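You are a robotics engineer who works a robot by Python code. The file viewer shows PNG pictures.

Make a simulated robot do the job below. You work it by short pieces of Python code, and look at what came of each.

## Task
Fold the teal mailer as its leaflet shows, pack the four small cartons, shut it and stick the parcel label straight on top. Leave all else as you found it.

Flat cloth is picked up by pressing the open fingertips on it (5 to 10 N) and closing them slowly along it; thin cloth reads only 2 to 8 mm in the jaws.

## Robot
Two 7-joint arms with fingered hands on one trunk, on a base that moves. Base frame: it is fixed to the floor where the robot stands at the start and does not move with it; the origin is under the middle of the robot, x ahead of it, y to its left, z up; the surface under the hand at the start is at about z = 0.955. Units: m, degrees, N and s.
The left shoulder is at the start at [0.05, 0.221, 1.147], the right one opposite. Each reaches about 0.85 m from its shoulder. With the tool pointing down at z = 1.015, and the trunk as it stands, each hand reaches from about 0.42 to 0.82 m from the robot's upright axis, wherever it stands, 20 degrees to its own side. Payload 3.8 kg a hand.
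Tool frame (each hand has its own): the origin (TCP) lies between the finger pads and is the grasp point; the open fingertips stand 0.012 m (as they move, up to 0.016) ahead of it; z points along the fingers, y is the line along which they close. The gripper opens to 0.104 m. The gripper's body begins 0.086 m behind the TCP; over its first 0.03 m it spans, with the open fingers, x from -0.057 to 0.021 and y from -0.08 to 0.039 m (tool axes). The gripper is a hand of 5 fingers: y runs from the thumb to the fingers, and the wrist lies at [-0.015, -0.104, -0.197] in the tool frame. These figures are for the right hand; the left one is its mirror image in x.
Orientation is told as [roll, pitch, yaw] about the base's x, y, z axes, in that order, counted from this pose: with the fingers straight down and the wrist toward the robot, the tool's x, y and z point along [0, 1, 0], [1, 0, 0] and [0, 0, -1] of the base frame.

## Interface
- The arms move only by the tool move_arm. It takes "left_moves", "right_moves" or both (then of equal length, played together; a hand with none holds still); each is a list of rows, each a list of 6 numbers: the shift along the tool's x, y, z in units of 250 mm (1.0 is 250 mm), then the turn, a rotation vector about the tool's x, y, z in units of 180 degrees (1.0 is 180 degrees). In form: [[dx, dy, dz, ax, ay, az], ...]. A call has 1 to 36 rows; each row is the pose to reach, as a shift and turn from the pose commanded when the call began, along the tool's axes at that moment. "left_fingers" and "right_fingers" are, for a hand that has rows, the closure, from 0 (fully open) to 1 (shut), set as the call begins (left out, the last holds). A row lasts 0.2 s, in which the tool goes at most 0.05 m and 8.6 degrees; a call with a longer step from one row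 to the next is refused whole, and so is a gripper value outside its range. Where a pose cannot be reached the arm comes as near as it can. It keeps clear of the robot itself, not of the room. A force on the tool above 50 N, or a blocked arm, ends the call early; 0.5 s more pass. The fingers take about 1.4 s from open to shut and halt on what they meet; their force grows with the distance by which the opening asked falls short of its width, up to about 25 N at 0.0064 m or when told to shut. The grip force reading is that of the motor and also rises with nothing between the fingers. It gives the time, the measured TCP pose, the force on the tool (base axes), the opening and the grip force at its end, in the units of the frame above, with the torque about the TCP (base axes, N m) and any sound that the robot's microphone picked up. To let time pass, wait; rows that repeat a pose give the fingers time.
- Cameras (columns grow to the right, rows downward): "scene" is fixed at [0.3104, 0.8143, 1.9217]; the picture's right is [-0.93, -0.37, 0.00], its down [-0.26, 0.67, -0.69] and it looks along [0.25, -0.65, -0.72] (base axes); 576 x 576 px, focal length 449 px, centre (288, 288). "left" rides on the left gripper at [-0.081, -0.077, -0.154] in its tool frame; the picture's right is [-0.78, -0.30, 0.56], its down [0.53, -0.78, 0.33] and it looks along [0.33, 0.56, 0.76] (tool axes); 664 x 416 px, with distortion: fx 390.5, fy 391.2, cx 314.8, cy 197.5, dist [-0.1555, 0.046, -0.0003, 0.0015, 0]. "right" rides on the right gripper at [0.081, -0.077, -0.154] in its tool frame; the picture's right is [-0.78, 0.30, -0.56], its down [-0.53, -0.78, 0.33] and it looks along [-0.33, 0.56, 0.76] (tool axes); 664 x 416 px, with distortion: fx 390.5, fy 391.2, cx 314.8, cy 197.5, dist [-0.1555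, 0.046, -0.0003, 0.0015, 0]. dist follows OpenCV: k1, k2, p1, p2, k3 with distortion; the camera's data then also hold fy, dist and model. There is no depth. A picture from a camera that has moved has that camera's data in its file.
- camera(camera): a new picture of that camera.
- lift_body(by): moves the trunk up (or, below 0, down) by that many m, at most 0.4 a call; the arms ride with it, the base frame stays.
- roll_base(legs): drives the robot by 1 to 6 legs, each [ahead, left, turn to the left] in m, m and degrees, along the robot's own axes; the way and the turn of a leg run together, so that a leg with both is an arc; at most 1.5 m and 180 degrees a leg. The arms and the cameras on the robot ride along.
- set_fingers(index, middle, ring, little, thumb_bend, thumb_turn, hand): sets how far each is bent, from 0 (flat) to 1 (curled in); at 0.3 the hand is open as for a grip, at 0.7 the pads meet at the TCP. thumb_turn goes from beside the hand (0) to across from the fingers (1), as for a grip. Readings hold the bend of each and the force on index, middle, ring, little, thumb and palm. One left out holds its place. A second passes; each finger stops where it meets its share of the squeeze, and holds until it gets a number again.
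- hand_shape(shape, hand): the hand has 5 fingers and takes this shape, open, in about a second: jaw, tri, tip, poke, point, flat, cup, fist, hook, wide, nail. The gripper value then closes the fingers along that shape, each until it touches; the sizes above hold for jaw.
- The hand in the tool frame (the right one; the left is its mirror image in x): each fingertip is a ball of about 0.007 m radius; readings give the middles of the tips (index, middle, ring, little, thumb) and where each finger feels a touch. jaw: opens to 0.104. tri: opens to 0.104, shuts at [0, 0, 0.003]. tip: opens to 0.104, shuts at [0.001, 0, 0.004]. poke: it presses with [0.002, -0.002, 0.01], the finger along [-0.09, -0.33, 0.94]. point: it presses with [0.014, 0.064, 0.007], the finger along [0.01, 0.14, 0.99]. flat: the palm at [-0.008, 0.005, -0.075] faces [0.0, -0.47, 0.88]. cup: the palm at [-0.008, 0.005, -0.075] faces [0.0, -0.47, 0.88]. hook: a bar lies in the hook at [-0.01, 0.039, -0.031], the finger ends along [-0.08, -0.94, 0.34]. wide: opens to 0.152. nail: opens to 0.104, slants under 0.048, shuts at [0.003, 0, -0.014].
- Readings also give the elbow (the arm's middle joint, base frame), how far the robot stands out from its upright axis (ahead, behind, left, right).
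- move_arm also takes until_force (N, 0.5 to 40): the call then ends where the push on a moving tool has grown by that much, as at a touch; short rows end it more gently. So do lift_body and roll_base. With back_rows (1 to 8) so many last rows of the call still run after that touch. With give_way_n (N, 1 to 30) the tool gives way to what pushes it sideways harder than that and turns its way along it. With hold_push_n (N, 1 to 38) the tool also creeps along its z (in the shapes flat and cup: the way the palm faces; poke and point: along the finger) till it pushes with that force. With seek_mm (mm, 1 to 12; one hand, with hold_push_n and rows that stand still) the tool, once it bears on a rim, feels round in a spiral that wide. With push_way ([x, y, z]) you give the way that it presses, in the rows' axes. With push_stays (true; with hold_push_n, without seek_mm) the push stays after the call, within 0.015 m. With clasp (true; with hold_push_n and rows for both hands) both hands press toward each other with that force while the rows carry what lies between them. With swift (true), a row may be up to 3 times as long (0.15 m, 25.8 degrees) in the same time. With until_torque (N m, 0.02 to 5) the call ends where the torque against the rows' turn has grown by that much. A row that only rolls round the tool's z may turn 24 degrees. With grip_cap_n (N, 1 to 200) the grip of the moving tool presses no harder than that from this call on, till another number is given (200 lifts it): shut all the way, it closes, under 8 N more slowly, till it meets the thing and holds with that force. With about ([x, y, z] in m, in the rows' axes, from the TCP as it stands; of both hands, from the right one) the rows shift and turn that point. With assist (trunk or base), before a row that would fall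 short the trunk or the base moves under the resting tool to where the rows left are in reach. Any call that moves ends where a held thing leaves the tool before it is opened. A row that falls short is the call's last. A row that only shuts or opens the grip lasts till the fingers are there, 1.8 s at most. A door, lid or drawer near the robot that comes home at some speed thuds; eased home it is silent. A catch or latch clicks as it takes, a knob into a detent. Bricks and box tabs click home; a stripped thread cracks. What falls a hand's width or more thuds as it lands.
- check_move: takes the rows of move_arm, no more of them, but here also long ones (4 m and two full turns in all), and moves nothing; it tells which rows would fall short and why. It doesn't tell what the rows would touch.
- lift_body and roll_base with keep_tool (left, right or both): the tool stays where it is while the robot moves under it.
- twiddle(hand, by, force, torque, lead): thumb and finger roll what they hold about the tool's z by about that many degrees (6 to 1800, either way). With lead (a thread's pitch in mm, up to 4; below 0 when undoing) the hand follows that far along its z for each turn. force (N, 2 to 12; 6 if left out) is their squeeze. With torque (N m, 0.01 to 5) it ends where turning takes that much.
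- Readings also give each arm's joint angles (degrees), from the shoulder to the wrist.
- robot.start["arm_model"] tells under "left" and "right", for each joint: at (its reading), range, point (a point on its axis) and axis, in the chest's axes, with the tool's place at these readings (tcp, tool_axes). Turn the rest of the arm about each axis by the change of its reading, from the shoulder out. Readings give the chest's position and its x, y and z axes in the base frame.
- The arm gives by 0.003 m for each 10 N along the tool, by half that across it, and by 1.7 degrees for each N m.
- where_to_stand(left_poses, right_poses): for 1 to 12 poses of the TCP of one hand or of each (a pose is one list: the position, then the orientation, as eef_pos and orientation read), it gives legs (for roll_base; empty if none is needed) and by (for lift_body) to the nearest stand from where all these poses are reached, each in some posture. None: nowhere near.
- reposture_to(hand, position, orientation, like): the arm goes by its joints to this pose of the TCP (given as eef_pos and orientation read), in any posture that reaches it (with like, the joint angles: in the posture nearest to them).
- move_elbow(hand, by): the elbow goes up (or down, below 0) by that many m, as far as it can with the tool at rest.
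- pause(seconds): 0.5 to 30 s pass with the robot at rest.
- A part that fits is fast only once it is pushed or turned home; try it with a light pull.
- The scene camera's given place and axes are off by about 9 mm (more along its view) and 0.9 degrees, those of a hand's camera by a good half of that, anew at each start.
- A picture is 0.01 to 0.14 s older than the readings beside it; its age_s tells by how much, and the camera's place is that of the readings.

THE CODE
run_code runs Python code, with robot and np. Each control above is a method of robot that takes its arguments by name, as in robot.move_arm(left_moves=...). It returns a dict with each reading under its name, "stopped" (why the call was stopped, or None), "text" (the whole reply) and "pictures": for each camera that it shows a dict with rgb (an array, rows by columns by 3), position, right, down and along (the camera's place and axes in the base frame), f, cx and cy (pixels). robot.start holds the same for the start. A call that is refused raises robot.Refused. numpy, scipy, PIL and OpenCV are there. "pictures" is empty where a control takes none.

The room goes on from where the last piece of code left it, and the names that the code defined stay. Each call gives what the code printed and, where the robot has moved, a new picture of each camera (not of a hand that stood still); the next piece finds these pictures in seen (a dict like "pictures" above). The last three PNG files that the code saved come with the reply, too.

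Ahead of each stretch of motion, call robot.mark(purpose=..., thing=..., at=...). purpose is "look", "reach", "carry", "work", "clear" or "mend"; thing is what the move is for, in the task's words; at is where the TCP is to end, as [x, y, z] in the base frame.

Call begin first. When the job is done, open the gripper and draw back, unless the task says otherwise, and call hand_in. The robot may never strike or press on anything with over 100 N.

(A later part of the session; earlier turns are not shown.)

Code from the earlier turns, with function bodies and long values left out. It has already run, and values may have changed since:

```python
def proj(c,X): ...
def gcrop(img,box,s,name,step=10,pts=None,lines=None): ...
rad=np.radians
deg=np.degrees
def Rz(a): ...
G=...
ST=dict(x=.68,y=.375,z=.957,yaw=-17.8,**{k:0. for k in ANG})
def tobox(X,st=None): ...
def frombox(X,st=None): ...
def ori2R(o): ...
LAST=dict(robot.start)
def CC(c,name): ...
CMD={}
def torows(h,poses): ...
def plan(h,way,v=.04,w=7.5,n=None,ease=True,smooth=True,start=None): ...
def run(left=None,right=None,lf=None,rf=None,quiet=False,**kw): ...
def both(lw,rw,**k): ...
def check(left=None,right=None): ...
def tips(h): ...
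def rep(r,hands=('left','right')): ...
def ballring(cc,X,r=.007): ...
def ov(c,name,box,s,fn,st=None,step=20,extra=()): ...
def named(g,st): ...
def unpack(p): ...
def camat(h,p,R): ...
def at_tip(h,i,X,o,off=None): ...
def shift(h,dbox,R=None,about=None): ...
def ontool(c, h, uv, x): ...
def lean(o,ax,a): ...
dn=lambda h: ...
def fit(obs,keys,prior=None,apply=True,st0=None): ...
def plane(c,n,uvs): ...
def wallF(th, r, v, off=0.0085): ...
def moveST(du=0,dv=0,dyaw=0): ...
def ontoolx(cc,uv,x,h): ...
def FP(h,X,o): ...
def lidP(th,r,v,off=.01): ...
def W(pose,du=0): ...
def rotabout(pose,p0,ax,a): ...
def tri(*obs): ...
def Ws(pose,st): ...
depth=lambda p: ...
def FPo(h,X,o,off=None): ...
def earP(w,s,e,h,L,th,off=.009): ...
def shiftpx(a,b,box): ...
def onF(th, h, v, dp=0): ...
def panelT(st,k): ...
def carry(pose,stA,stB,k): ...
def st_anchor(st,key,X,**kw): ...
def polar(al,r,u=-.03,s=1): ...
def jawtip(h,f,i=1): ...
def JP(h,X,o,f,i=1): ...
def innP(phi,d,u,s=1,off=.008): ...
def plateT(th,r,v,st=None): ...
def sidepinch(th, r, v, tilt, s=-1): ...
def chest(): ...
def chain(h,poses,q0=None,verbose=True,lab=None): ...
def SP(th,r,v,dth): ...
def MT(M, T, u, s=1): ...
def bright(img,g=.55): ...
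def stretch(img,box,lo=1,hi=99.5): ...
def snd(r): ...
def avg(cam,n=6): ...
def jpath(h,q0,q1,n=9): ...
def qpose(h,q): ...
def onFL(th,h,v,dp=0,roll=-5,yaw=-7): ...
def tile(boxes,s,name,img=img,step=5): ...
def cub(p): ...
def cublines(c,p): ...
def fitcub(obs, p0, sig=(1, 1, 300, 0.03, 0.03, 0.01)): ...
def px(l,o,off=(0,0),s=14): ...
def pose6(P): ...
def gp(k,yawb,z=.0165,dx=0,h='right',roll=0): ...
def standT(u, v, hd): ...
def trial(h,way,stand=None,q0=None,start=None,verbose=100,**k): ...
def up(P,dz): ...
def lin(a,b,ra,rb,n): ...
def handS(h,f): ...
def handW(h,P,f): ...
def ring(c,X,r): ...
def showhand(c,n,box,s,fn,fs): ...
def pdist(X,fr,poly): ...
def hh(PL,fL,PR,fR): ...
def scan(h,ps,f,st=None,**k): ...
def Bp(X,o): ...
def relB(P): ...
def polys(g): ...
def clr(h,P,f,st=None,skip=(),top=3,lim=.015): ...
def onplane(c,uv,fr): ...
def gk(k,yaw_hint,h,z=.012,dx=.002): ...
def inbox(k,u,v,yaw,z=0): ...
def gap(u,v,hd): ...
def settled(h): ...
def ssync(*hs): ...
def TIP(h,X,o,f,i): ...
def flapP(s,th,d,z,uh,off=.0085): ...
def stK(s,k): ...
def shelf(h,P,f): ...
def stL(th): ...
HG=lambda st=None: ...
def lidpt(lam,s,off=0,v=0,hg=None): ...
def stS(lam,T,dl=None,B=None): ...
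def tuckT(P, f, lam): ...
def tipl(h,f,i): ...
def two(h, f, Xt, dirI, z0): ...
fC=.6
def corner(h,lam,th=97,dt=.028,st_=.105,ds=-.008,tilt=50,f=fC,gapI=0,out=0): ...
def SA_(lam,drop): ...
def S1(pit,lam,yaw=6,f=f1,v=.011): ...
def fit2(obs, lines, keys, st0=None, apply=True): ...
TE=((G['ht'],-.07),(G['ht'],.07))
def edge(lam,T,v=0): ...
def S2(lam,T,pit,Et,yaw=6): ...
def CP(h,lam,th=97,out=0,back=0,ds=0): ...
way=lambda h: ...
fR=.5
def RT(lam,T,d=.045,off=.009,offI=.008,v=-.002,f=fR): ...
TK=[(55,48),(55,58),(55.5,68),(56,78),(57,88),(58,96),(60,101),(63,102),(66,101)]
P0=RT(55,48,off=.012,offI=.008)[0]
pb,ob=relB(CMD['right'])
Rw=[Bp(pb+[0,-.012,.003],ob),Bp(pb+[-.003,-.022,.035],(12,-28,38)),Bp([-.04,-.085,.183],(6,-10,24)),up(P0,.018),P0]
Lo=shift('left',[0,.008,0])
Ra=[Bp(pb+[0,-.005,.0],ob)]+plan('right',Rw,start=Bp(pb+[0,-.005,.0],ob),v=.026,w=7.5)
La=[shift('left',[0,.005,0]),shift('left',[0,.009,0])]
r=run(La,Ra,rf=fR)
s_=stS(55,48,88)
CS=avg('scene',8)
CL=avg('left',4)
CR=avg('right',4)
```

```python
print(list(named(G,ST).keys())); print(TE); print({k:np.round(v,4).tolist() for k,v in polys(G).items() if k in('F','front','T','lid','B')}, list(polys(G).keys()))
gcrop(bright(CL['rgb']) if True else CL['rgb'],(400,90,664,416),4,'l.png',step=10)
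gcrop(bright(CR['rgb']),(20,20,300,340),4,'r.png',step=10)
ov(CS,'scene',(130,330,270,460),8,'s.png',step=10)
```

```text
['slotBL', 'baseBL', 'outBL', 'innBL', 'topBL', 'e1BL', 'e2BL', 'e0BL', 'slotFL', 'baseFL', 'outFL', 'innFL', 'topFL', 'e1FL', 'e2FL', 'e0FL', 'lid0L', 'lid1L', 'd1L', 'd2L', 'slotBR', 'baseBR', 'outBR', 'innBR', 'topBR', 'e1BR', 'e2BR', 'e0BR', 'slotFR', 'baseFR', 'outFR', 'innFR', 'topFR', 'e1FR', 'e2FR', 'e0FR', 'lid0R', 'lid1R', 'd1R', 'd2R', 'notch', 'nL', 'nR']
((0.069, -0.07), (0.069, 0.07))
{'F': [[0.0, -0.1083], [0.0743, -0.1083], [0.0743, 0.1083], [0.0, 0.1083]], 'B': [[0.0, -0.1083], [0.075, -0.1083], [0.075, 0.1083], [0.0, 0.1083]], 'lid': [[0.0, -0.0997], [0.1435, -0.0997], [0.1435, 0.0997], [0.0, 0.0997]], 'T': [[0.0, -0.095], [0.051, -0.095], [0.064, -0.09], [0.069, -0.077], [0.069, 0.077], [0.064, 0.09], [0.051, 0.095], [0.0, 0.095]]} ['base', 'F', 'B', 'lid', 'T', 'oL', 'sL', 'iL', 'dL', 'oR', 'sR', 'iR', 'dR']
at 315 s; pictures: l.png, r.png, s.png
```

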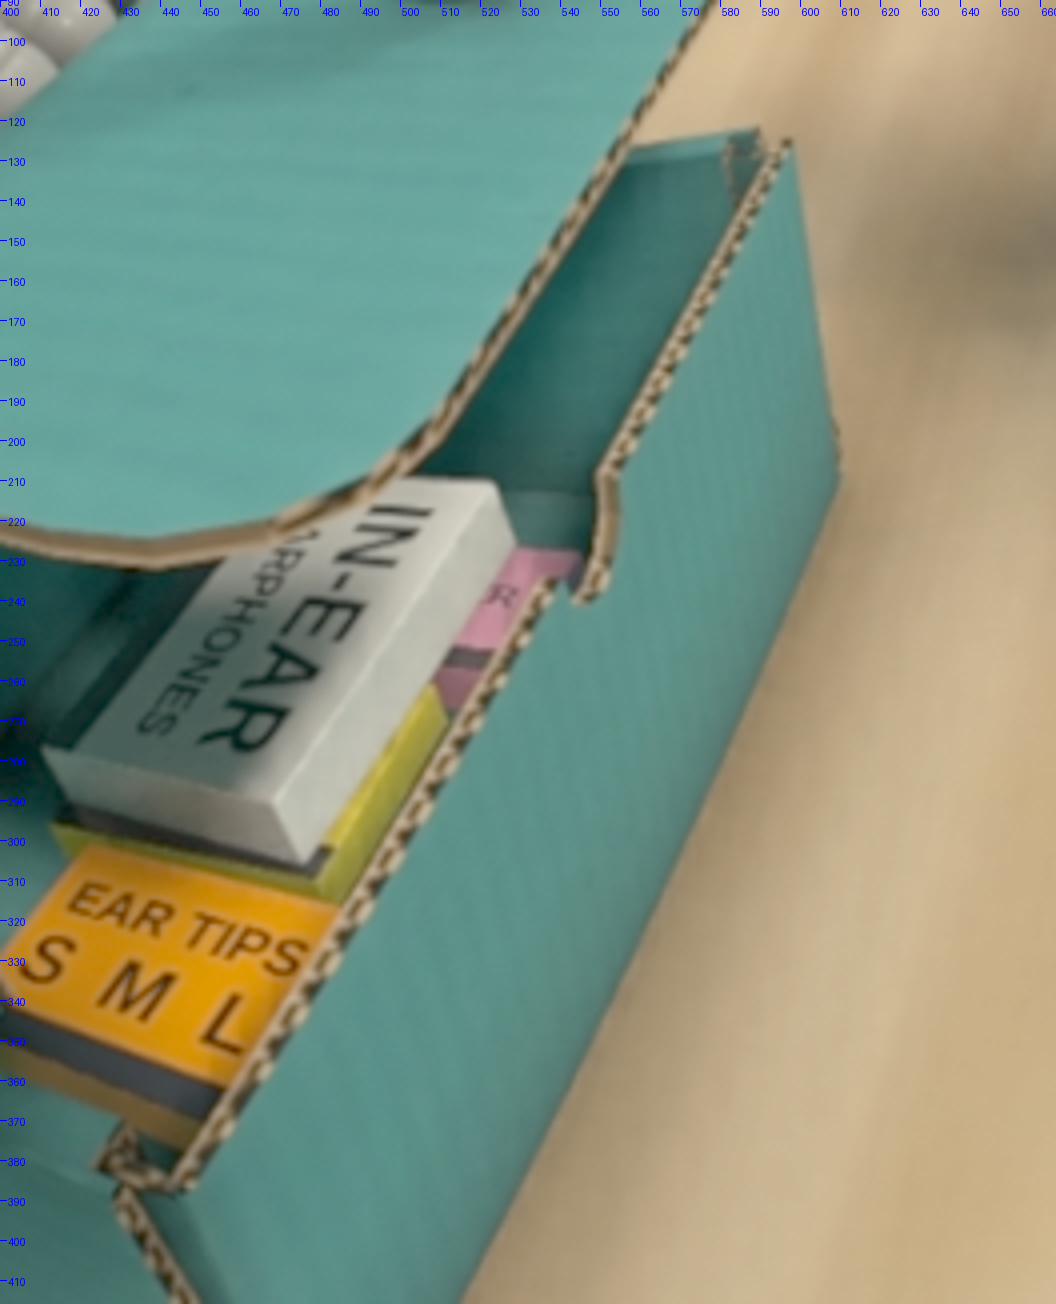

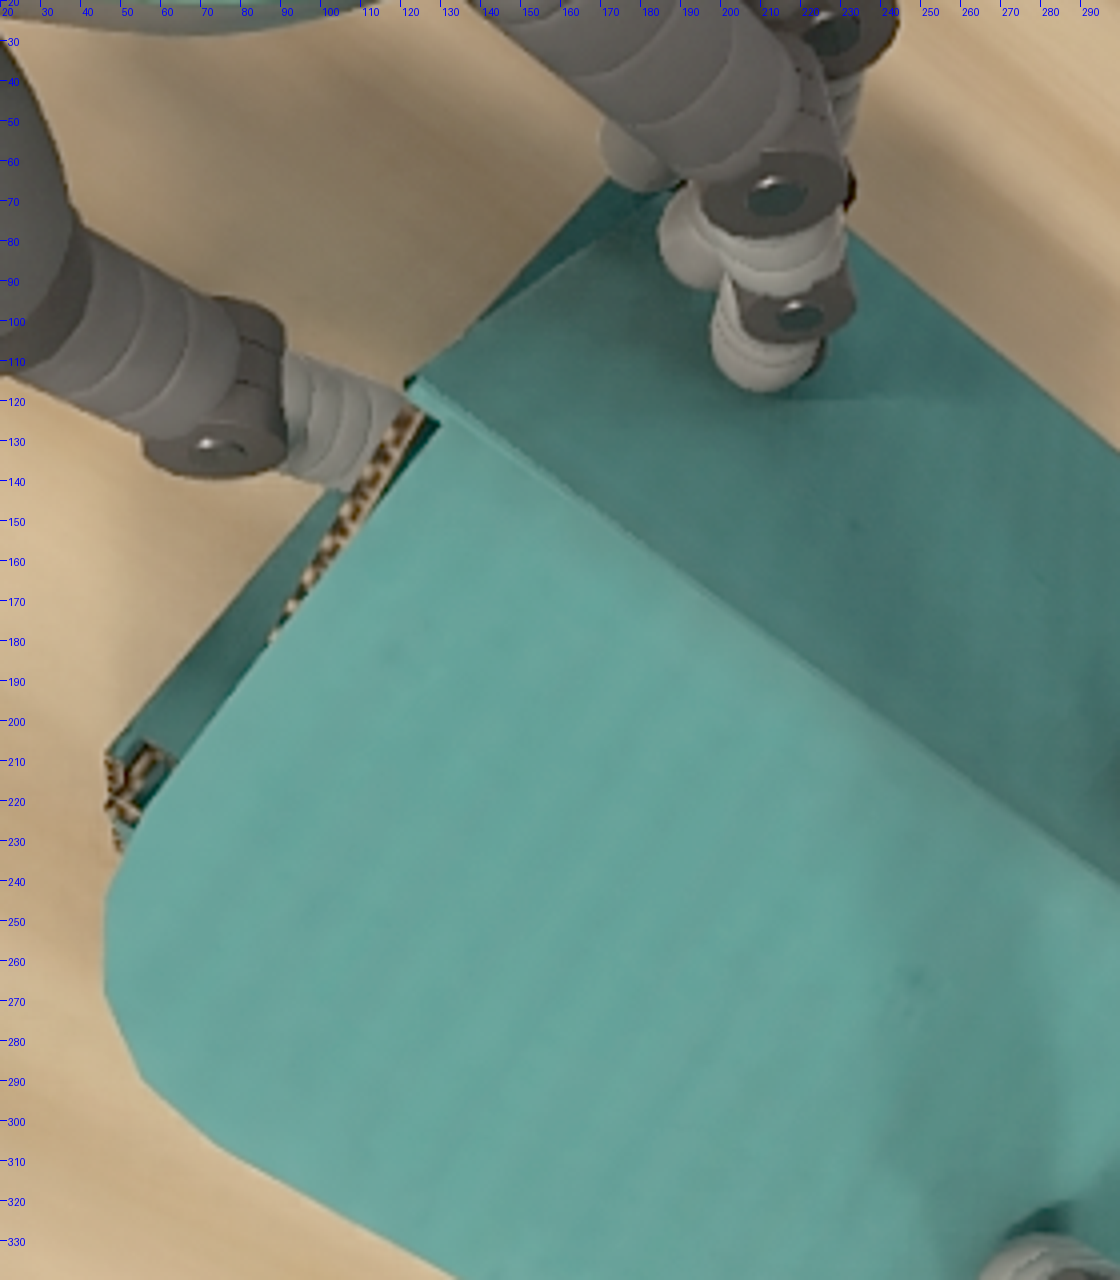

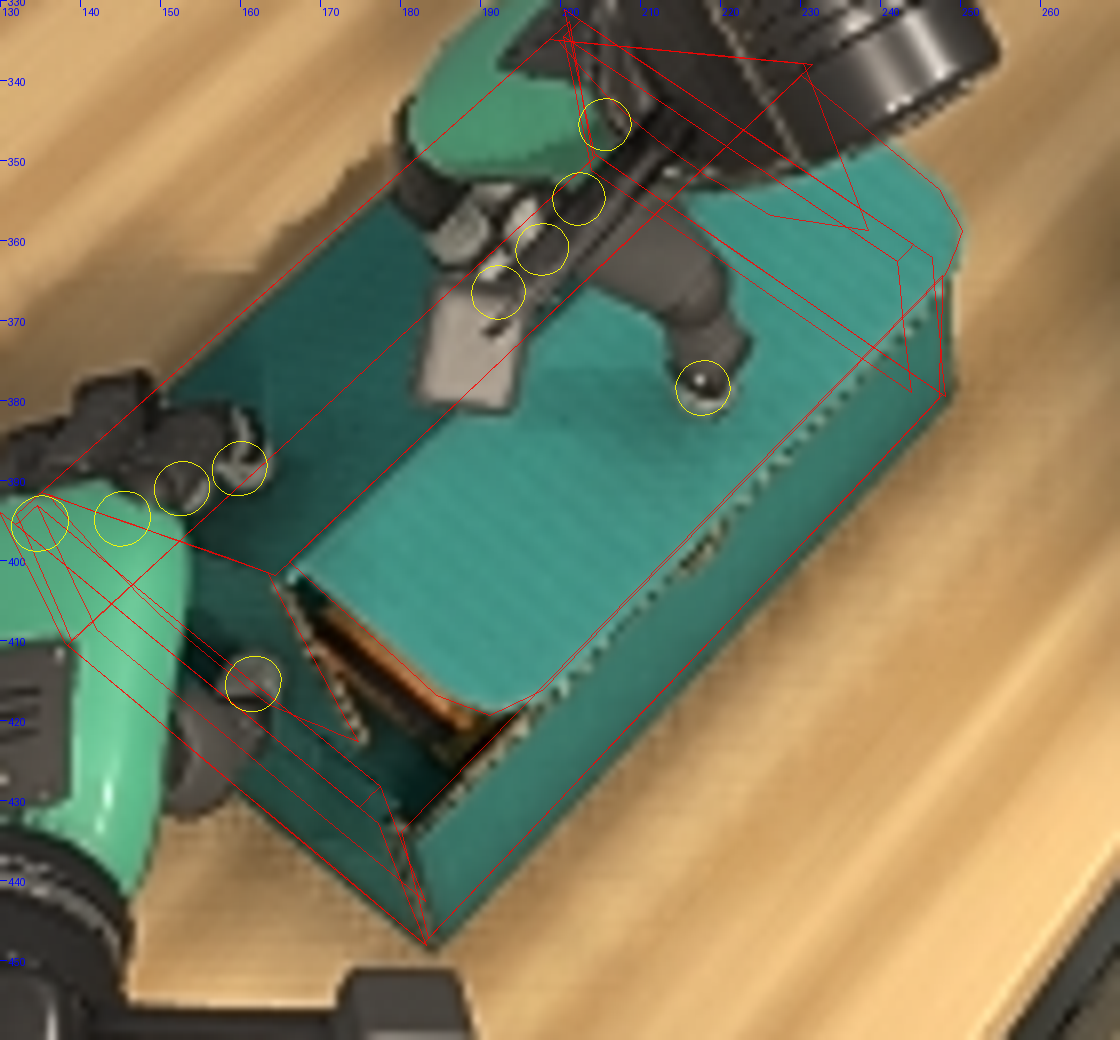

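```python
pl=lambda l:px(l,(400,90),s=4); pr=lambda l:px(l,(20,20),s=4); psn=lambda l:px(l,(130,330),s=8)
obs=[('left',CL,dict(zip(['topFR','topFL','nL','nR'],pl([(787,145),(183,1188),(552,585),(605,470)])))),
     ('right',CR,dict(zip(['lid1L'],pr([(414,382)])))),
     ('scene',CS,dict(zip(['baseFL','baseFR','topFL','lid1L'],psn([(430,946),(951,395),(405,840),(283,580)]))))]
lines=[('left',CL,'T',TE,pl([(700,15),(435,425)])),('right',CR,'T',TE,pr([(217,1141),(455,1275)])),
       ('left',CL,'F',((0,-.1),(0,.1)),pl([(836,482),(460,1295)]))]
st=fit2(obs,lines,['x','y','yaw','F','B','lid','T'],apply=False)
print(tobox(np.array([st['x'],st['y'],st['z']]))*1000, st['yaw']-ST['yaw'])
print(relB(CMD['left']),relB(CMD['right'])); print(LAST['left_joint angles'],LAST['right_joint angles'], fR)
```

```text
fit rms 0.53 {'x': '0.7053+-0.0008', 'y': '0.3780+-0.0005', 'yaw': '-15.3+-0.3', 'F': '85.3+-0.7', 'B': '92.3+-1.5', 'lid': '52.9+-2.4', 'T': '45.1+-2.6'}
[-2.13461531  0.47670156  0.        ] 0.2874067786156953
(array([-0.015507  ,  0.09947263,  0.11899793]), array([-11.81270374, -36.32103738, -40.18951388])) (array([-0.05845662, -0.00034038,  0.15904185]), array([-2.32051162,  3.83430981,  2.62024102]))
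[51.2, 64.7, -33.5, 124.7, 80.3, -36.3, 11.5] [126.3, 27.6, -89.7, 105.3, 85.1, -89.0, 73.1] 0.5
at 315 s; pictures: none, as the robot has not moved
```

```python
ST.update({k:st[k] for k in ['x','y','yaw','F','B','lid']}); ST['T']=46.5
print(HG(), 90-ST['B']+0, ST['lid'])
TK=[(55,48),(55,58),(55.5,68),(56,78),(57,88),(58,96),(60,101),(63,102),(66,101)]
RK=[RT(l,T)[0] for l,T in TK]
for (l,T),P in zip(TK,RK): print(l,T,relB(P)[0].round(4),relB(P)[1].round(0),'edge',edge(l,T).round(4),clr('right',P,.5,stS(l,T)))
for f in (0,.2,.35):
  for o in [(0,20,-90),(0,-20,-90),(20,0,-90),(-20,0,-90),(25,0,-90)]:
    R=ori2R(o); print(f,o,'z',R[:,2].round(2),'tips',[(R@tipl('left',f,i)).round(3).tolist() for i in (0,1,4)])
  break
```

```text
[ 7.11795437e-02 -7.18287942e-19  7.49469551e-02] -2.293946262682425 52.90977121809885
55 48 [-0.0582 -0.0004  0.1573] [-2.  2.  3.] edge [-0.1136  0.      0.1417] [('lid:tip0', 0), ('T:tip4', 1), ('lid:tip1', 1)]
55 58 [-0.0576 -0.0004  0.153 ] [-2. -4.  3.] edge [-0.1099  0.      0.1303] [('lid:tip0', 0), ('lid:tip1', 0), ('T:tip4', 1)]
55.5 68 [-0.0566 -0.0004  0.1475] [ -1. -11.   3.] edge [-0.1046  0.      0.1181] [('lid:tip0', 0), ('lid:tip1', 0), ('T:tip4', 1)]
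56 78 [-0.0543 -0.0005  0.1419] [ -1. -16.   3.] edge [-0.0974  0.      0.1072] [('lid:tip0', 0), ('lid:tip1', 0), ('T:tip4', 1)]
57 88 [-0.0512 -0.0005  0.1353] [ -0. -20.   3.] edge [-0.0887  0.      0.0966] [('lid:tip0', 0), ('lid:tip1', 0), ('T:tip4', 1)]
58 96 [-0.0479 -0.0005  0.1297] [  0. -22.   3.] edge [-0.0807  0.      0.089 ] [('lid:tip0', 0), ('lid:tip1', 0), ('T:tip4', 1)]
60 101 [-0.0464 -0.0005  0.1236] [  0. -25.   3.] edge [-0.0755  0.      0.0814] [('lid:tip0', 0), ('lid:tip1', 0), ('T:tip4', 1)]
63 102 [-0.048  -0.0006  0.1169] [  1. -28.   3.] edge [-0.0745  0.      0.0734] [('lid:tip0', 0), ('lid:tip1', 0), ('T:tip4', 1)]
66 101 [-0.0508 -0.0006  0.111 ] [  1. -31.   3.] edge [-0.0754  0.      0.0661] [('lid:tip1', 0), ('lid:tip0', 0), ('T:tip4', 1)]
0 (0, 20, -90) z [-0.    0.34 -0.94] tips [[-0.006, -0.054, -0.023], [0.011, -0.054, -0.024], [-0.0, 0.057, 0.018]]
0 (0, -20, -90) z [ 0.   -0.34 -0.94] tips [[-0.006, -0.057, 0.017], [0.011, -0.057, 0.016], [-0.0, 0.056, -0.023]]
0 (20, 0, -90) z [ 0.34  0.   -0.94] tips [[-0.004, -0.059, -0.005], [0.012, -0.059, 0.0], [0.001, 0.06, -0.002]]
0 (-20, 0, -90) z [-0.34 -0.   -0.94] tips [[-0.007, -0.059, -0.001], [0.009, -0.059, -0.008], [-0.001, 0.06, -0.002]]
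0 (25, 0, -90) z [ 0.42  0.   -0.91] tips [[-0.004, -0.059, -0.006], [0.012, -0.059, 0.001], [0.001, 0.06, -0.002]]
at 315 s; pictures: none, as the robot has not moved
```

```python
def backstop(f,roll,zt=.056,vc=.012,gapu=0.0):
    # thumb and index tips both on the outer face of the back wall
    uw=G['a']+zt*np.cos(rad(ST['B']))+.0009+.0075+gapu
    R=ori2R((roll,0,-90)); a=R@(tipl('left',f,0)-tipl('left',f,4)); yaw=deg(np.arctan2(a[0],-a[1])); R=Rz(-yaw)@R
    m=R@(tipl('left',f,0)+tipl('left',f,4))/2
    return W((np.array([uw,vc,zt])-m,R))
for f in (0.0,.2,.4,.6):
  for roll in (-15,-25,-35):
    P=backstop(f,roll); print(f,roll,relB(P)[0].round(3),relB(P)[1].round(0),clr('left',P,f,stS(55,48),top=5),'hh',[round(hh(P,f,Q,.5),3) for Q in (RK[0],RK[4],RK[-1])],'shelf %.3f'%shelf('left',P,f), 'span',np.linalg.norm(tipl('left',f,0)-tipl('left',f,4)).round(3))
```

```text
0.0 -15 [0.084 0.012 0.058] [-15.   0. -87.] [('B:tip4', 0), ('B:tip0', 1), ('B:th', 2), ('B:f0', 2), ('lid:f0', 3)] hh [0.075, 0.088, 0.092] shelf 0.347 span 0.119
0.0 -25 [0.084 0.012 0.057] [-25.   0. -87.] [('B:tip4', 0), ('B:tip0', 1), ('B:th', 3), ('B:f0', 4), ('lid:th', 7)] hh [0.099, 0.104, 0.102] shelf 0.353 span 0.119
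0.0 -35 [0.085 0.012 0.057] [-35.   0. -87.] [('B:tip4', 0), ('B:tip0', 1), ('B:th', 4), ('B:f0', 5), ('lid:f0', 8)] hh [0.122, 0.114, 0.109] shelf 0.353 span 0.119
0.2 -15 [0.084 0.012 0.058] [-15.   0. -86.] [('B:tip4', 0), ('B:tip0', 1), ('B:th', 2), ('B:f0', 2), ('lid:f0', 3)] hh [0.074, 0.087, 0.092] shelf 0.352 span 0.098
0.2 -25 [0.084 0.012 0.057] [-25.   0. -87.] [('B:tip4', 0), ('B:tip0', 1), ('B:th', 3), ('B:f0', 3), ('lid:f0', 6)] hh [0.098, 0.104, 0.102] shelf 0.357 span 0.098
0.2 -35 [0.085 0.012 0.057] [-35.   0. -87.] [('B:tip4', 0), ('B:tip0', 1), ('B:th', 4), ('B:f0', 5), ('lid:f0', 8)] hh [0.122, 0.114, 0.108] shelf 0.358 span 0.098
0.4 -15 [0.084 0.012 0.058] [-15.   0. -86.] [('B:tip4', 0), ('B:tip0', 1), ('B:th', 1), ('B:f0', 2), ('lid:th', 3)] hh [0.072, 0.086, 0.093] shelf 0.358 span 0.078
0.4 -25 [0.084 0.012 0.057] [-25.  -0. -86.] [('B:tip4', 0), ('B:tip0', 1), ('B:th', 3), ('B:f0', 3), ('lid:f0', 6)] hh [0.097, 0.104, 0.102] shelf 0.358 span 0.078
0.4 -35 [0.085 0.012 0.057] [-35.   0. -86.] [('B:tip4', 0), ('B:tip0', 1), ('B:th', 4), ('B:f0', 5), ('lid:f0', 8)] hh [0.122, 0.114, 0.107] shelf 0.360 span 0.078
0.6 -15 [0.084 0.012 0.058] [-15.   0. -84.] [('B:tip4', 0), ('B:tip0', 1), ('B:th', 1), ('B:f0', 2), ('lid:th', 3)] hh [0.07, 0.084, 0.093] shelf 0.359 span 0.057
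0.6 -25 [0.084 0.012 0.057] [-25.   0. -84.] [('B:tip4', 0), ('B:tip0', 1), ('B:th', 3), ('B:f0', 3), ('lid:th', 6)] hh [0.095, 0.105, 0.102] shelf 0.359 span 0.057
0.6 -35 [0.085 0.012 0.057] [-35.   0. -84.] [('B:tip4', 0), ('B:tip0', 1), ('B:th', 4), ('B:f0', 5), ('lid:f0', 8)] hh [0.121, 0.114, 0.106] shelf 0.361 span 0.057
at 315 s; pictures: none, as the robot has not moved
```

```python
fB=.35
PB=backstop(fB,-25,zt=.056,vc=.010,gapu=0.0005)
XB,oB=relB(PB)
way=[shift('left',[.002,.012,.014]),Bp([.045,.112,.145],(-17,-22,-58)),Bp([.105,.065,.112],(-23,-6,-80)),Bp(XB+[.014,.004,.006],oB),PB]
ps=plan('left',way,v=.03,w=7)
print(len(ps))
fs=np.maximum(fB,.6-np.arange(1,len(ps)+1)*.07)
scan('left',ps,fs,stS(55,46.5))
print(min(hh(P,f,CMD['right'],.5) for P,f in zip(ps,fs)), min(shelf('left',P,f) for P,f in zip(ps,fs)))
check(left=ps); w,qs=chain('left',ps,verbose=3)
```

```text
13
    left 0 [-0.012  0.108  0.13 ] [('lid:tip0', 12)]
    left 11 [0.098 0.013 0.062] [('B:tip4', 13), ('B:tip0', 14)]
    left 12 [0.085 0.01  0.057] [('B:tip4', 0), ('B:tip0', 1), ('B:th', 3)]
0.06502352933590137 0.3558939598375298
check: left hand would fall short: row 9, 10, 11, 12, 13 (row 9: the arm is stretched; short by 0.01 m and 3.0 degrees; no clear posture reaches the last pose from here; it does with the base 0.1 m ahead and 0.0 to the left; it does with the tool turned by [-6.0, -29.0, 0.0] degrees about the base axes; with assist the robot looks for a place from which the rows are in reach)
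left fingertips at the last pose, as now bent (base frame): [[0.777, 0.337, 1.012], [0.793, 0.337, 1.005], [0.809, 0.338, 1.001], [0.828, 0.331, 1.006], [0.793, 0.39, 1.011]]
   0 err 0.000 0.0 [ 51.  66. -31. 124.  84. -37.   8.] elbow [-0.35  0.49  0.11] wrist [-0.13  0.28  0.22]
   3 err 0.000 0.0 [ 67.  46. -32.  96. 100. -67. -14.] elbow [-0.27  0.43  0.1 ] wrist [-0.02  0.29  0.27]
   6 err 0.000 0.0 [ 87.  28. -45.  58. 106. -88. -33.] elbow [-0.2   0.34  0.16] wrist [0.1  0.26 0.29]
   8 err 0.014 0.9 [ 106.    1.  -50.    2.  100. -102.  -59.] elbow [-0.18  0.21  0.25] wrist [0.15 0.21 0.28]
   9 err 0.029 2.0 [ 105.   -2.  -51.    2.   97. -103.  -60.] elbow [-0.18  0.19  0.24] wrist [0.15 0.19 0.27]
   10 err 0.035 2.5 [ 104.   -4.  -51.    2.   96. -102.  -60.] elbow [-0.18  0.18  0.23] wrist [0.15 0.16 0.25]
   11 err 0.036 2.7 [ 102.   -7.  -52.    2.   95. -102.  -60.] elbow [-0.18  0.17  0.22] wrist [0.14 0.14 0.24]
   12 err 0.026 1.9 [ 102.   -7.  -52.    2.   94. -102.  -60.] elbow [-0.18  0.17  0.22] wrist [0.14 0.13 0.23]
at 315 s; pictures: scene
```

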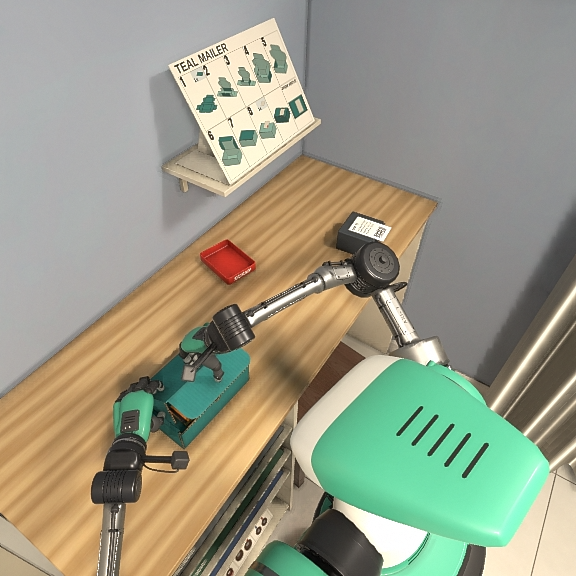

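```python
pc=np.array(LAST['chest position']) if 'chest position' in LAST else None
print([k for k in LAST.keys()])
w,qs=chain('left',[CMD['left']],verbose=1)
SHL=None
def wristd(h,P):
    # distance shoulder-wrist
    x0,y0,h0=LAST['robot x, y, heading']; sh=np.array([x0,y0,0])+Rz(h0)@np.array([.05,.221 if h=='left' else -.221,1.147])
    wv=np.array([.015 if h=='left' else -.015,-.104,-.197]); return np.linalg.norm(P[0]+P[1]@wv-sh)
print(wristd('left',PB),wristd('left',CMD['left']))
res=[]
S55=stS(55,48)
for f in (0,.2,.4):
  for roll in (-30,-20,-10,0,10):
    for pitch in (-50,-40,-30,-20,-10,0):
      for yaw in (-40,-50,-60,-70,-80,-90):
        for vt in (0.0,.03):
          zt=.058; uw=G['a']+zt*np.cos(rad(ST['B']))+.0009+.0075
          P=TIP('left',[uw,vt,zt],(roll,pitch,yaw),f,0)
          d=wristd('left',P)
          if d>.60: continue
          c=clr('left',P,f,S55,skip=(('B','tip0'),),top=3,lim=.03)
          res.append((c[0][1] if c else 30,f,roll,pitch,yaw,vt,round(d,3),c))
res.sort(key=lambda t:-t[0])
for r_ in res[:25]: print(r_)
```

```text
['stopped', 'text', 'time_s', 'left_eef_pos', 'left_orientation', 'left_wrist_force', 'left_moment', 'left_opening', 'left_grip_force', 'left_shape', 'left_bend', 'left_finger forces', 'left_fingertips', 'left_joint angles', 'left_elbow', 'right_eef_pos', 'right_orientation', 'right_wrist_force', 'right_moment', 'right_opening', 'right_grip_force', 'right_shape', 'right_bend', 'right_finger forces', 'right_fingertips', 'right_joint angles', 'right_elbow', 'trunk travel left (down, up)', 'robot x, y, heading', 'stands out', 'chest position', 'chest axes', 'pictures', 'arm_model', "left joints allow a turn about the tool's z of", "right joints allow a turn about the tool's z of", 'taken', 'left_mean force', 'left_still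 pressing with', 'left_touch', 'right_mean force', 'stopped in row 5 (right hand)', 'right_touch', 'stopped in row 4 (left hand)', 'stopped in row 3 (left hand)', 'right_still pressing with', 'stopped in row 5 (left hand)', 'heard']
   0 err 0.000 0.0 [ 51.  65. -33. 124.  81. -36.  10.] elbow [-0.35  0.49  0.1 ] wrist [-0.13  0.27  0.21]
0.653772128303741 0.34399657463798866
(4, 0.2, -30, -10, -70, 0.03, np.float64(0.599), [('B:f0', 4), ('oL:tip4', 4), ('oL:th', 5)])
(3, 0, -30, -20, -70, 0.03, np.float64(0.59), [('B:f0', 3), ('lid:f0', 5), ('table:tip4', 10)])
(3, 0, -30, -10, -60, 0.03, np.float64(0.557), [('B:f0', 3), ('lid:f0', 5), ('lid:tip0', 11)])
(3, 0, -30, -10, -70, 0.03, np.float64(0.595), [('B:f0', 3), ('lid:f0', 6), ('lid:tip0', 11)])
(3, 0, -30, 0, -50, 0.03, np.float64(0.535), [('B:f0', 3), ('lid:f0', 5), ('oL:tip4', 6)])
(3, 0, -30, 0, -60, 0.03, np.float64(0.57), [('B:f0', 3), ('lid:f0', 6), ('lid:tip0', 11)])
(3, 0.2, -20, 0, -70, 0.03, np.float64(0.582), [('B:f0', 3), ('lid:f0', 5), ('oL:th', 5)])
(2, 0, -30, -20, -60, 0.03, np.float64(0.549), [('B:f0', 2), ('lid:f0', 3), ('table:tip4', 10)])
(2, 0, -30, -10, -50, 0.03, np.float64(0.518), [('B:f0', 2), ('lid:f0', 3), ('oL:tip4', 4)])
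(2, 0, -20, -20, -80, 0.03, np.float64(0.599), [('B:f0', 2), ('lid:f0', 4), ('table:tip4', 11)])
(2, 0, -20, -10, -70, 0.03, np.float64(0.566), [('B:f0', 2), ('lid:f0', 3), ('lid:tip0', 11)])
(2, 0, -20, 0, -50, 0.03, np.float64(0.514), [('B:f0', 2), ('lid:f0', 3), ('oL:th', 6)])
(2, 0, -20, 0, -60, 0.03, np.float64(0.546), [('B:f0', 2), ('lid:f0', 4), ('lid:tip0', 11)])
(2, 0, -20, 0, -70, 0.03, np.float64(0.578), [('B:f0', 2), ('lid:f0', 4), ('lid:tip0', 11)])
(2, 0.2, -20, -10, -70, 0.03, np.float64(0.57), [('B:f0', 2), ('lid:f0', 4), ('oL:tip4', 4)])
(1, 0, -20, -20, -70, 0.03, np.float64(0.559), [('B:f0', 1), ('lid:f0', 2), ('table:tip4', 11)])
(1, 0, -20, -10, -60, 0.03, np.float64(0.529), [('B:f0', 1), ('lid:f0', 2), ('lid:tip0', 11)])
(1, 0, -10, -10, -80, 0.03, np.float64(0.57), [('B:f0', 1), ('lid:f0', 1), ('lid:tip0', 11)])
(1, 0, -10, 0, -60, 0.03, np.float64(0.52), [('B:f0', 1), ('lid:f0', 1), ('lid:tip0', 11)])
(1, 0, -10, 0, -70, 0.03, np.float64(0.549), [('B:f0', 1), ('lid:f0', 1), ('lid:tip0', 11)])
(1, 0, -10, 0, -80, 0.03, np.float64(0.579), [('B:f0', 1), ('lid:f0', 2), ('lid:tip0', 11)])
(1, 0.2, -10, -10, -70, 0.03, np.float64(0.539), [('B:f0', 1), ('lid:f0', 1), ('oL:tip4', 4)])
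(1, 0.2, -10, -10, -80, 0.03, np.float64(0.572), [('B:f0', 1), ('lid:f0', 1), ('oL:tip4', 7)])
(1, 0.2, -10, 0, -70, 0.03, np.float64(0.554), [('B:f0', 1), ('lid:f0', 2), ('oL:th', 4)])
(1, 0.2, -10, 0, -80, 0.03, np.float64(0.582), [('B:f0', 1), ('lid:f0', 2), ('oL:th', 7)])
at 315 s; pictures: none, as the robot has not moved
```

```python
zt=.056; uw=G['a']+zt*np.cos(rad(ST['B']))+.0009+.0075
oB=(-30,-8,-61); PB=TIP('left',[uw+.0005,.024,zt],oB,0,0); XB,_=relB(PB); print(XB,wristd('left',PB),clr('left',PB,0,S55,top=6,lim=.03))
way=[shift('left',[.002,.014,.016]),Bp([.030,.112,.135],(-20,-25,-50)),Bp([.066,.092,.108],(-27,-13,-58)),Bp(XB+[.013,.005,.012],oB),PB]
ps=plan('left',way,v=.018,w=5)
print(len(ps))
for rate in (.05,.085,.14):
    fs=np.maximum(0,.6-np.arange(1,len(ps)+1)*rate); print(rate)
    scan('left',ps,fs,stS(55,46.5))
print(min(hh(P,f,CMD['right'],.5) for P,f in zip(ps,fs)), min(shelf('left',P,f) for P,f in zip(ps,fs)),[round(hh(PB,0,Q,.5),3) for Q in RK])
check(left=ps); w,qs=chain('left',ps,verbose=4)
```

```text
[0.05858807 0.07847172 0.04781957] 0.5634467672343978 [('B:tip0', 1), ('B:f0', 3), ('lid:f0', 6), ('oL:tip4', 11), ('oL:th', 12), ('lid:tip0', 13)]
14
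0.05
    left 0 [-0.013  0.105  0.125] [('lid:tip0', 7), ('dL:tip4', 11), ('lid:tip1', 12)]
    left 11 [0.071 0.084 0.066] [('B:tip0', 15), ('lid:tip0', 15)]
    left 12 [0.066 0.081 0.052] [('B:tip0', 8), ('B:f0', 10), ('lid:f0', 12)]
    left 13 [0.059 0.078 0.048] [('B:tip0', 1), ('B:f0', 3), ('lid:f0', 6)]
0.085
    left 0 [-0.013  0.105  0.125] [('lid:tip0', 9), ('dL:tip4', 12), ('lid:tip1', 14)]
    left 11 [0.071 0.084 0.066] [('B:tip0', 15), ('lid:tip0', 15)]
    left 12 [0.066 0.081 0.052] [('B:tip0', 8), ('B:f0', 10), ('lid:f0', 12)]
    left 13 [0.059 0.078 0.048] [('B:tip0', 1), ('B:f0', 3), ('lid:f0', 6)]
0.14
    left 0 [-0.013  0.105  0.125] [('lid:tip0', 11), ('dL:tip4', 13)]
    left 11 [0.071 0.084 0.066] [('B:tip0', 15), ('lid:tip0', 15)]
    left 12 [0.066 0.081 0.052] [('B:tip0', 8), ('B:f0', 10), ('lid:f0', 12)]
    left 13 [0.059 0.078 0.048] [('B:tip0', 1), ('B:f0', 3), ('lid:f0', 6)]
0.06111672540806495 0.414954565344604 [0.117, 0.116, 0.115, 0.112, 0.109, 0.105, 0.102, 0.103, 0.105]
check: every row is in reach
left fingertips at the last pose, as now bent (base frame): [[0.781, 0.408, 1.007], [0.795, 0.413, 0.999], [0.81, 0.42, 0.993], [0.83, 0.422, 0.996], [0.774, 0.462, 0.998]]
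   0 err 0.000 0.0 [ 51.  65. -32. 124.  83. -37.   9.] elbow [-0.35  0.49  0.1 ] wrist [-0.13  0.27  0.22]
   4 err 0.000 0.0 [ 60.  49. -29. 102.  98. -62.  -9.] elbow [-0.28  0.44  0.08] wrist [-0.04  0.3   0.25]
   8 err 0.000 0.0 [ 77.  32. -40.  70. 103. -82. -19.] elbow [-0.21  0.37  0.12] wrist [0.07 0.27 0.25]
   12 err 0.000 0.0 [ 79.  27. -47.  59. 105. -85. -25.] elbow [-0.2   0.34  0.12] wrist [0.1  0.25 0.2 ]
   13 err 0.000 0.0 [ 77.  28. -47.  62. 105. -84. -24.] elbow [-0.21  0.35  0.11] wrist [0.1  0.24 0.2 ]
at 315 s; pictures: scene
```

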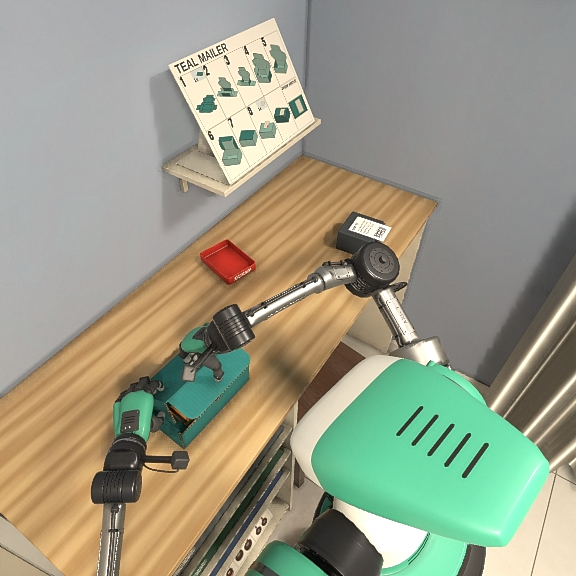

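```python
robot.mark(purpose='reach',thing='teal mailer (back wall, to steady it)',at=PB[0].tolist())
r=run(left=ps,lf=0.0,until_force=None) if False else run(left=ps,lf=0.0)
rep(r,['right'])
CS=avg('scene',6); CL=avg('left',3); CR=avg('right',3)
ov(CS,'scene',(110,320,270,470),7,'s.png',step=10); ov(CL,'left',(0,0,664,416),2,'l.png'); ov(CR,'right',(0,0,664,416),2,'r.png')
```

```text
t 318.3 stopped: None ['right_touch: [-, [-0.007, 0.0338, 0.0118], -, -, -]', "left joints allow a turn about the tool's z of: [30.0, -140.0]"]
  left box [0.0579 0.0756 0.0469] ori [-30.4  -8.2 -60.6] err [-0.7 -2.8 -0.9] F [-0.  -0.2 -0.2] ff [0.0, 0.0, 0.1, 0.0, 0.1, 0.0] open 0.0968 q [77.2, 28.3, -47.6, 61.9, 105.7, -83.2, -24.1]
     idx [0.0798 0.0219 0.0559] mid [0.094  0.0274 0.0467] thumb [0.0288 0.1256 0.0365]
t 318.3 stopped: None ['right_touch: [-, [-0.007, 0.0338, 0.0118], -, -, -]', "left joints allow a turn about the tool's z of: [30.0, -140.0]"]
  right box [-0.0574 -0.0026  0.1585] ori [-2.3  4.1  2.1] err [-1.  -2.  -0.5] F [0.5 1.5 1.3] ff [0.3, 1.6, 0.0, 0.0, 0.0, 0.1] open 0.0515 q [126.1, 27.7, -89.8, 105.4, 85.0, -88.8, 73.1]
     idx [-0.0246  0.0044  0.1513] mid [-0.0246 -0.0123  0.1518] thumb [-0.0917 -0.0041  0.1582]
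at 319 s; pictures: scene, left, s.png, l.png, r.png
```

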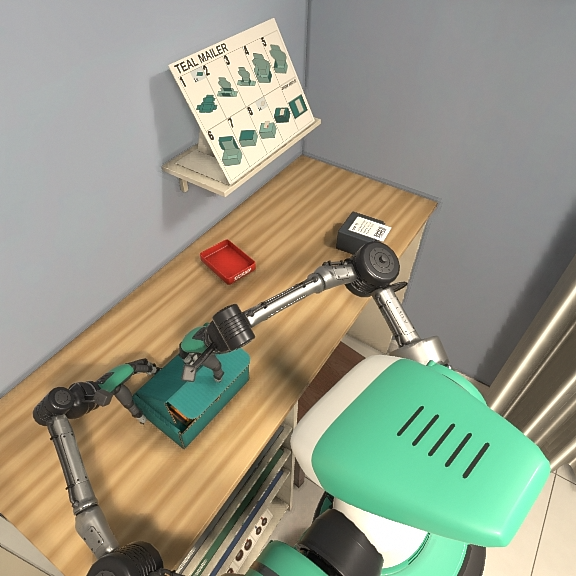

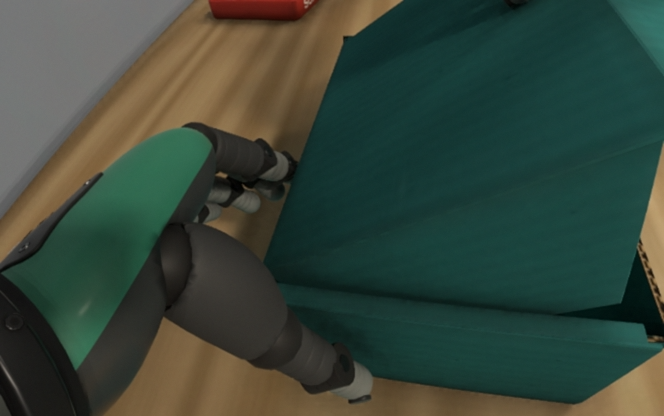

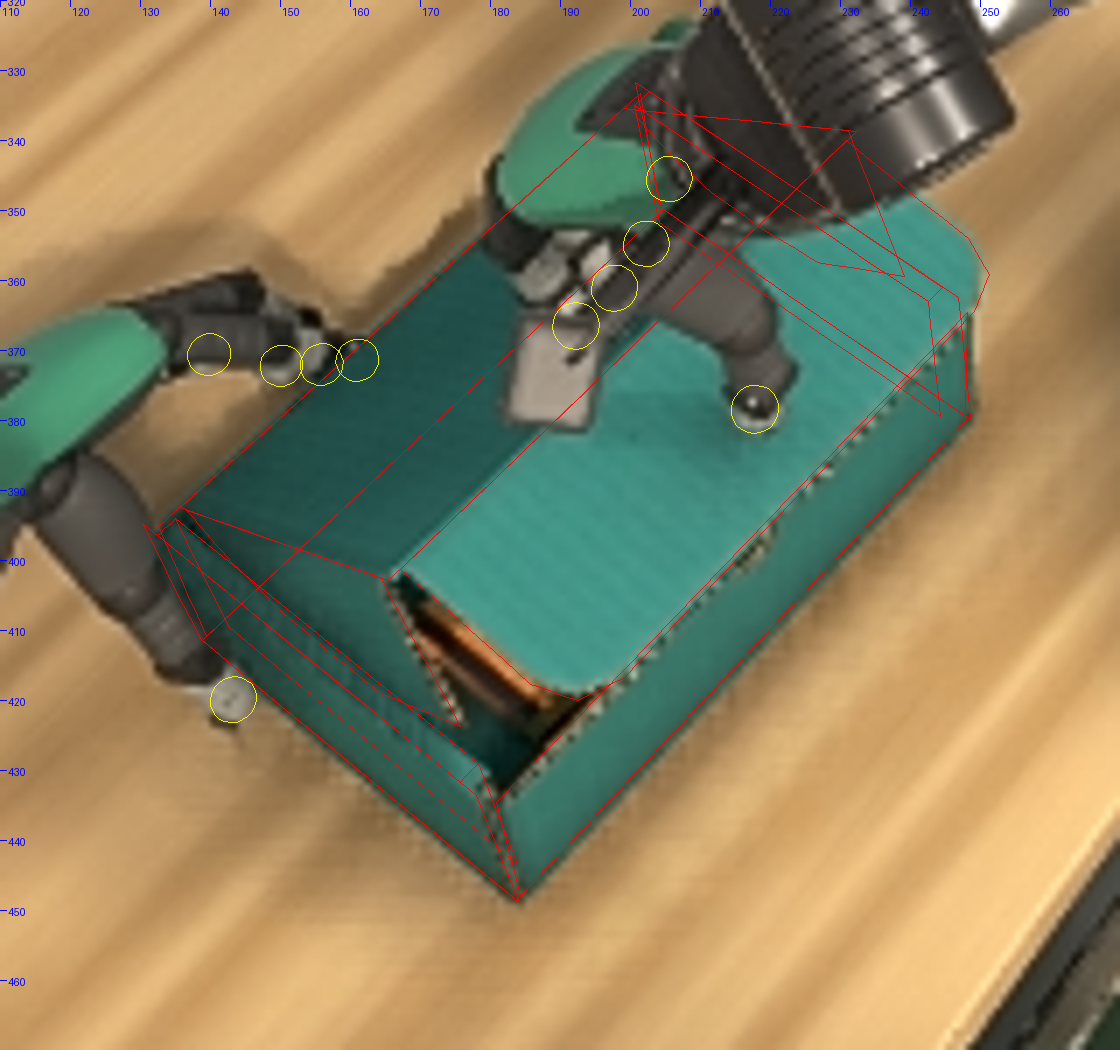

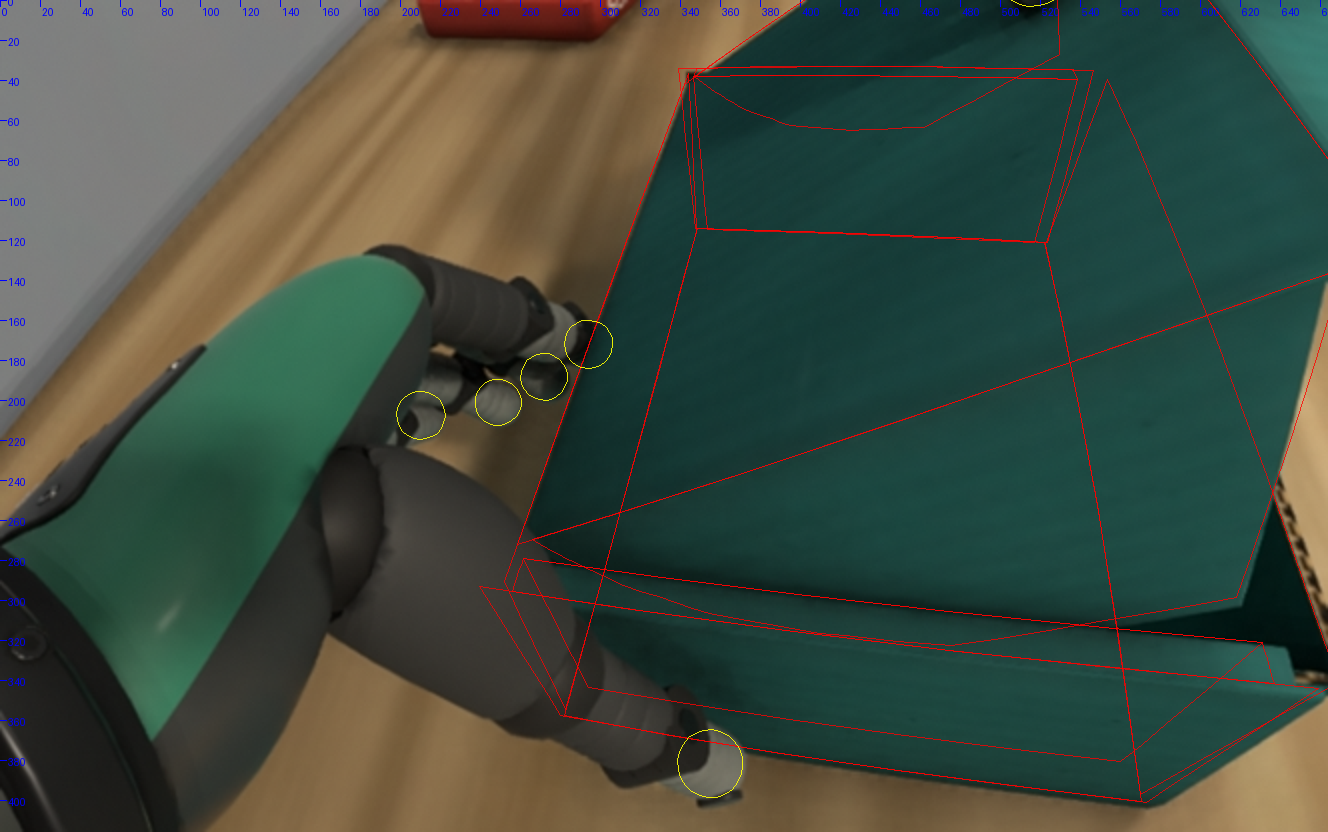

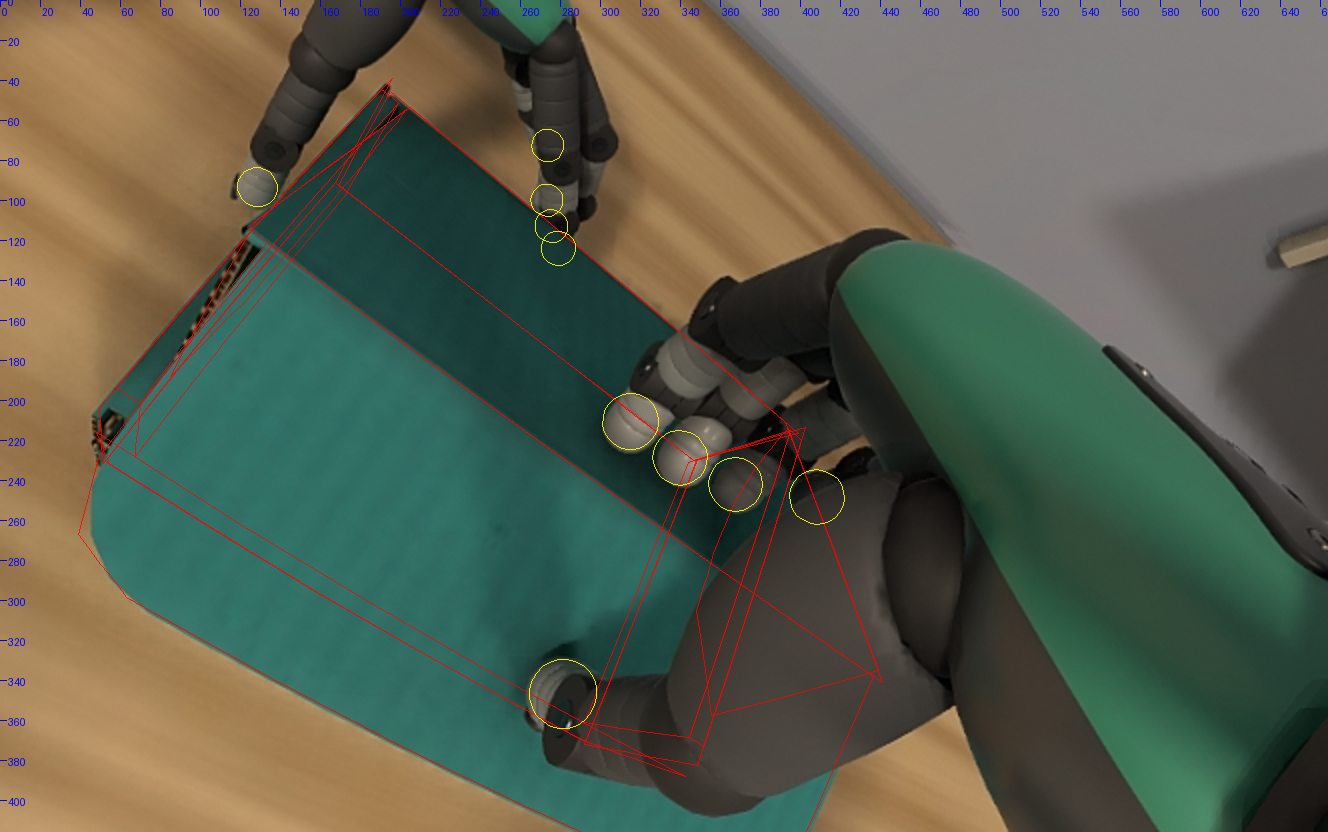

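```python
TK=[(55,50),(55,58),(55.5,68),(56,78),(57,88),(58,96),(59.5,101)]
RK=[RT(l,T)[0] for l,T in TK]
ps=plan('right',RK[1:],v=.006,w=3.5); print(len(ps)); scan('right',ps[-1:],.5,stS(*TK[-1]))
t=check(right=ps)
if 'every row' in t:
    robot.mark(purpose='work',thing='teal mailer (tuck flap into the front wall)',at=ps[-1][0].tolist())
    r=run(right=ps); rep(r,['left'])
    CS=avg('scene',6); CL=avg('left',3); CR=avg('right',3); s_=stS(*TK[-1])
    ov(CS,'scene',(110,320,270,470),7,'s.png',s_,step=10); ov(CL,'left',(0,0,664,416),2,'l.png',s_); ov(CR,'right',(0,0,664,416),2,'r.png',s_)
```

```text
10
    right 0 [-0.046 -0.001  0.125] [('lid:tip0', 0), ('lid:tip1', 0), ('T:tip4', 1)]
check: every row is in reach
right fingertips at the last pose, as now bent (base frame): [[0.691, 0.388, 1.091], [0.688, 0.371, 1.091], [0.683, 0.356, 1.095], [0.676, 0.341, 1.107], [0.63, 0.396, 1.065]]
t 323.9 stopped: None ['left_touch: [[-0.01, 0.0562, 0.0051], -, -, -, -]', 'right_touch: [-, -, -, -, [0.0004, -0.0306, 0.0073]]', "right joints allow a turn about the tool's z of: [90.0, -240.0]"]
  right box [-0.0469 -0.0018  0.1249] ori [  0.5 -23.8   2.9] err [-0.9 -1.2  0.3] F [-2.8 -0.8  2.2] ff [0.0, 0.1, 0.0, 0.1, 3.7, 0.1] open 0.0525 q [125.6, 33.5, -99.2, 128.3, 50.3, -82.4, 96.3]
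     idx [-0.0149  0.0058  0.1342] mid [-0.0144 -0.0109  0.1337] thumb [-0.0773 -0.0039  0.1083]
t 323.9 stopped: None ['left_touch: [[-0.01, 0.0562, 0.0051], -, -, -, -]', 'right_touch: [-, -, -, -, [0.0004, -0.0306, 0.0073]]', "right joints allow a turn about the tool's z of: [90.0, -240.0]"]
  left box [0.058  0.0757 0.0471] ori [-30.5  -8.3 -60.3] err [-0.6 -2.8 -0.7] F [1.1 0.2 1. ] ff [1.5, 0.0, 0.0, 0.1, 0.0, 0.0] open 0.0968 q [77.3, 28.4, -47.5, 62.2, 105.6, -83.2, -23.7]
     idx [0.0806 0.0208 0.0566] mid [0.0944 0.0276 0.047 ] thumb [0.0286 0.1254 0.0366]
at 325 s; pictures: scene, right, s.png, l.png, r.png
```

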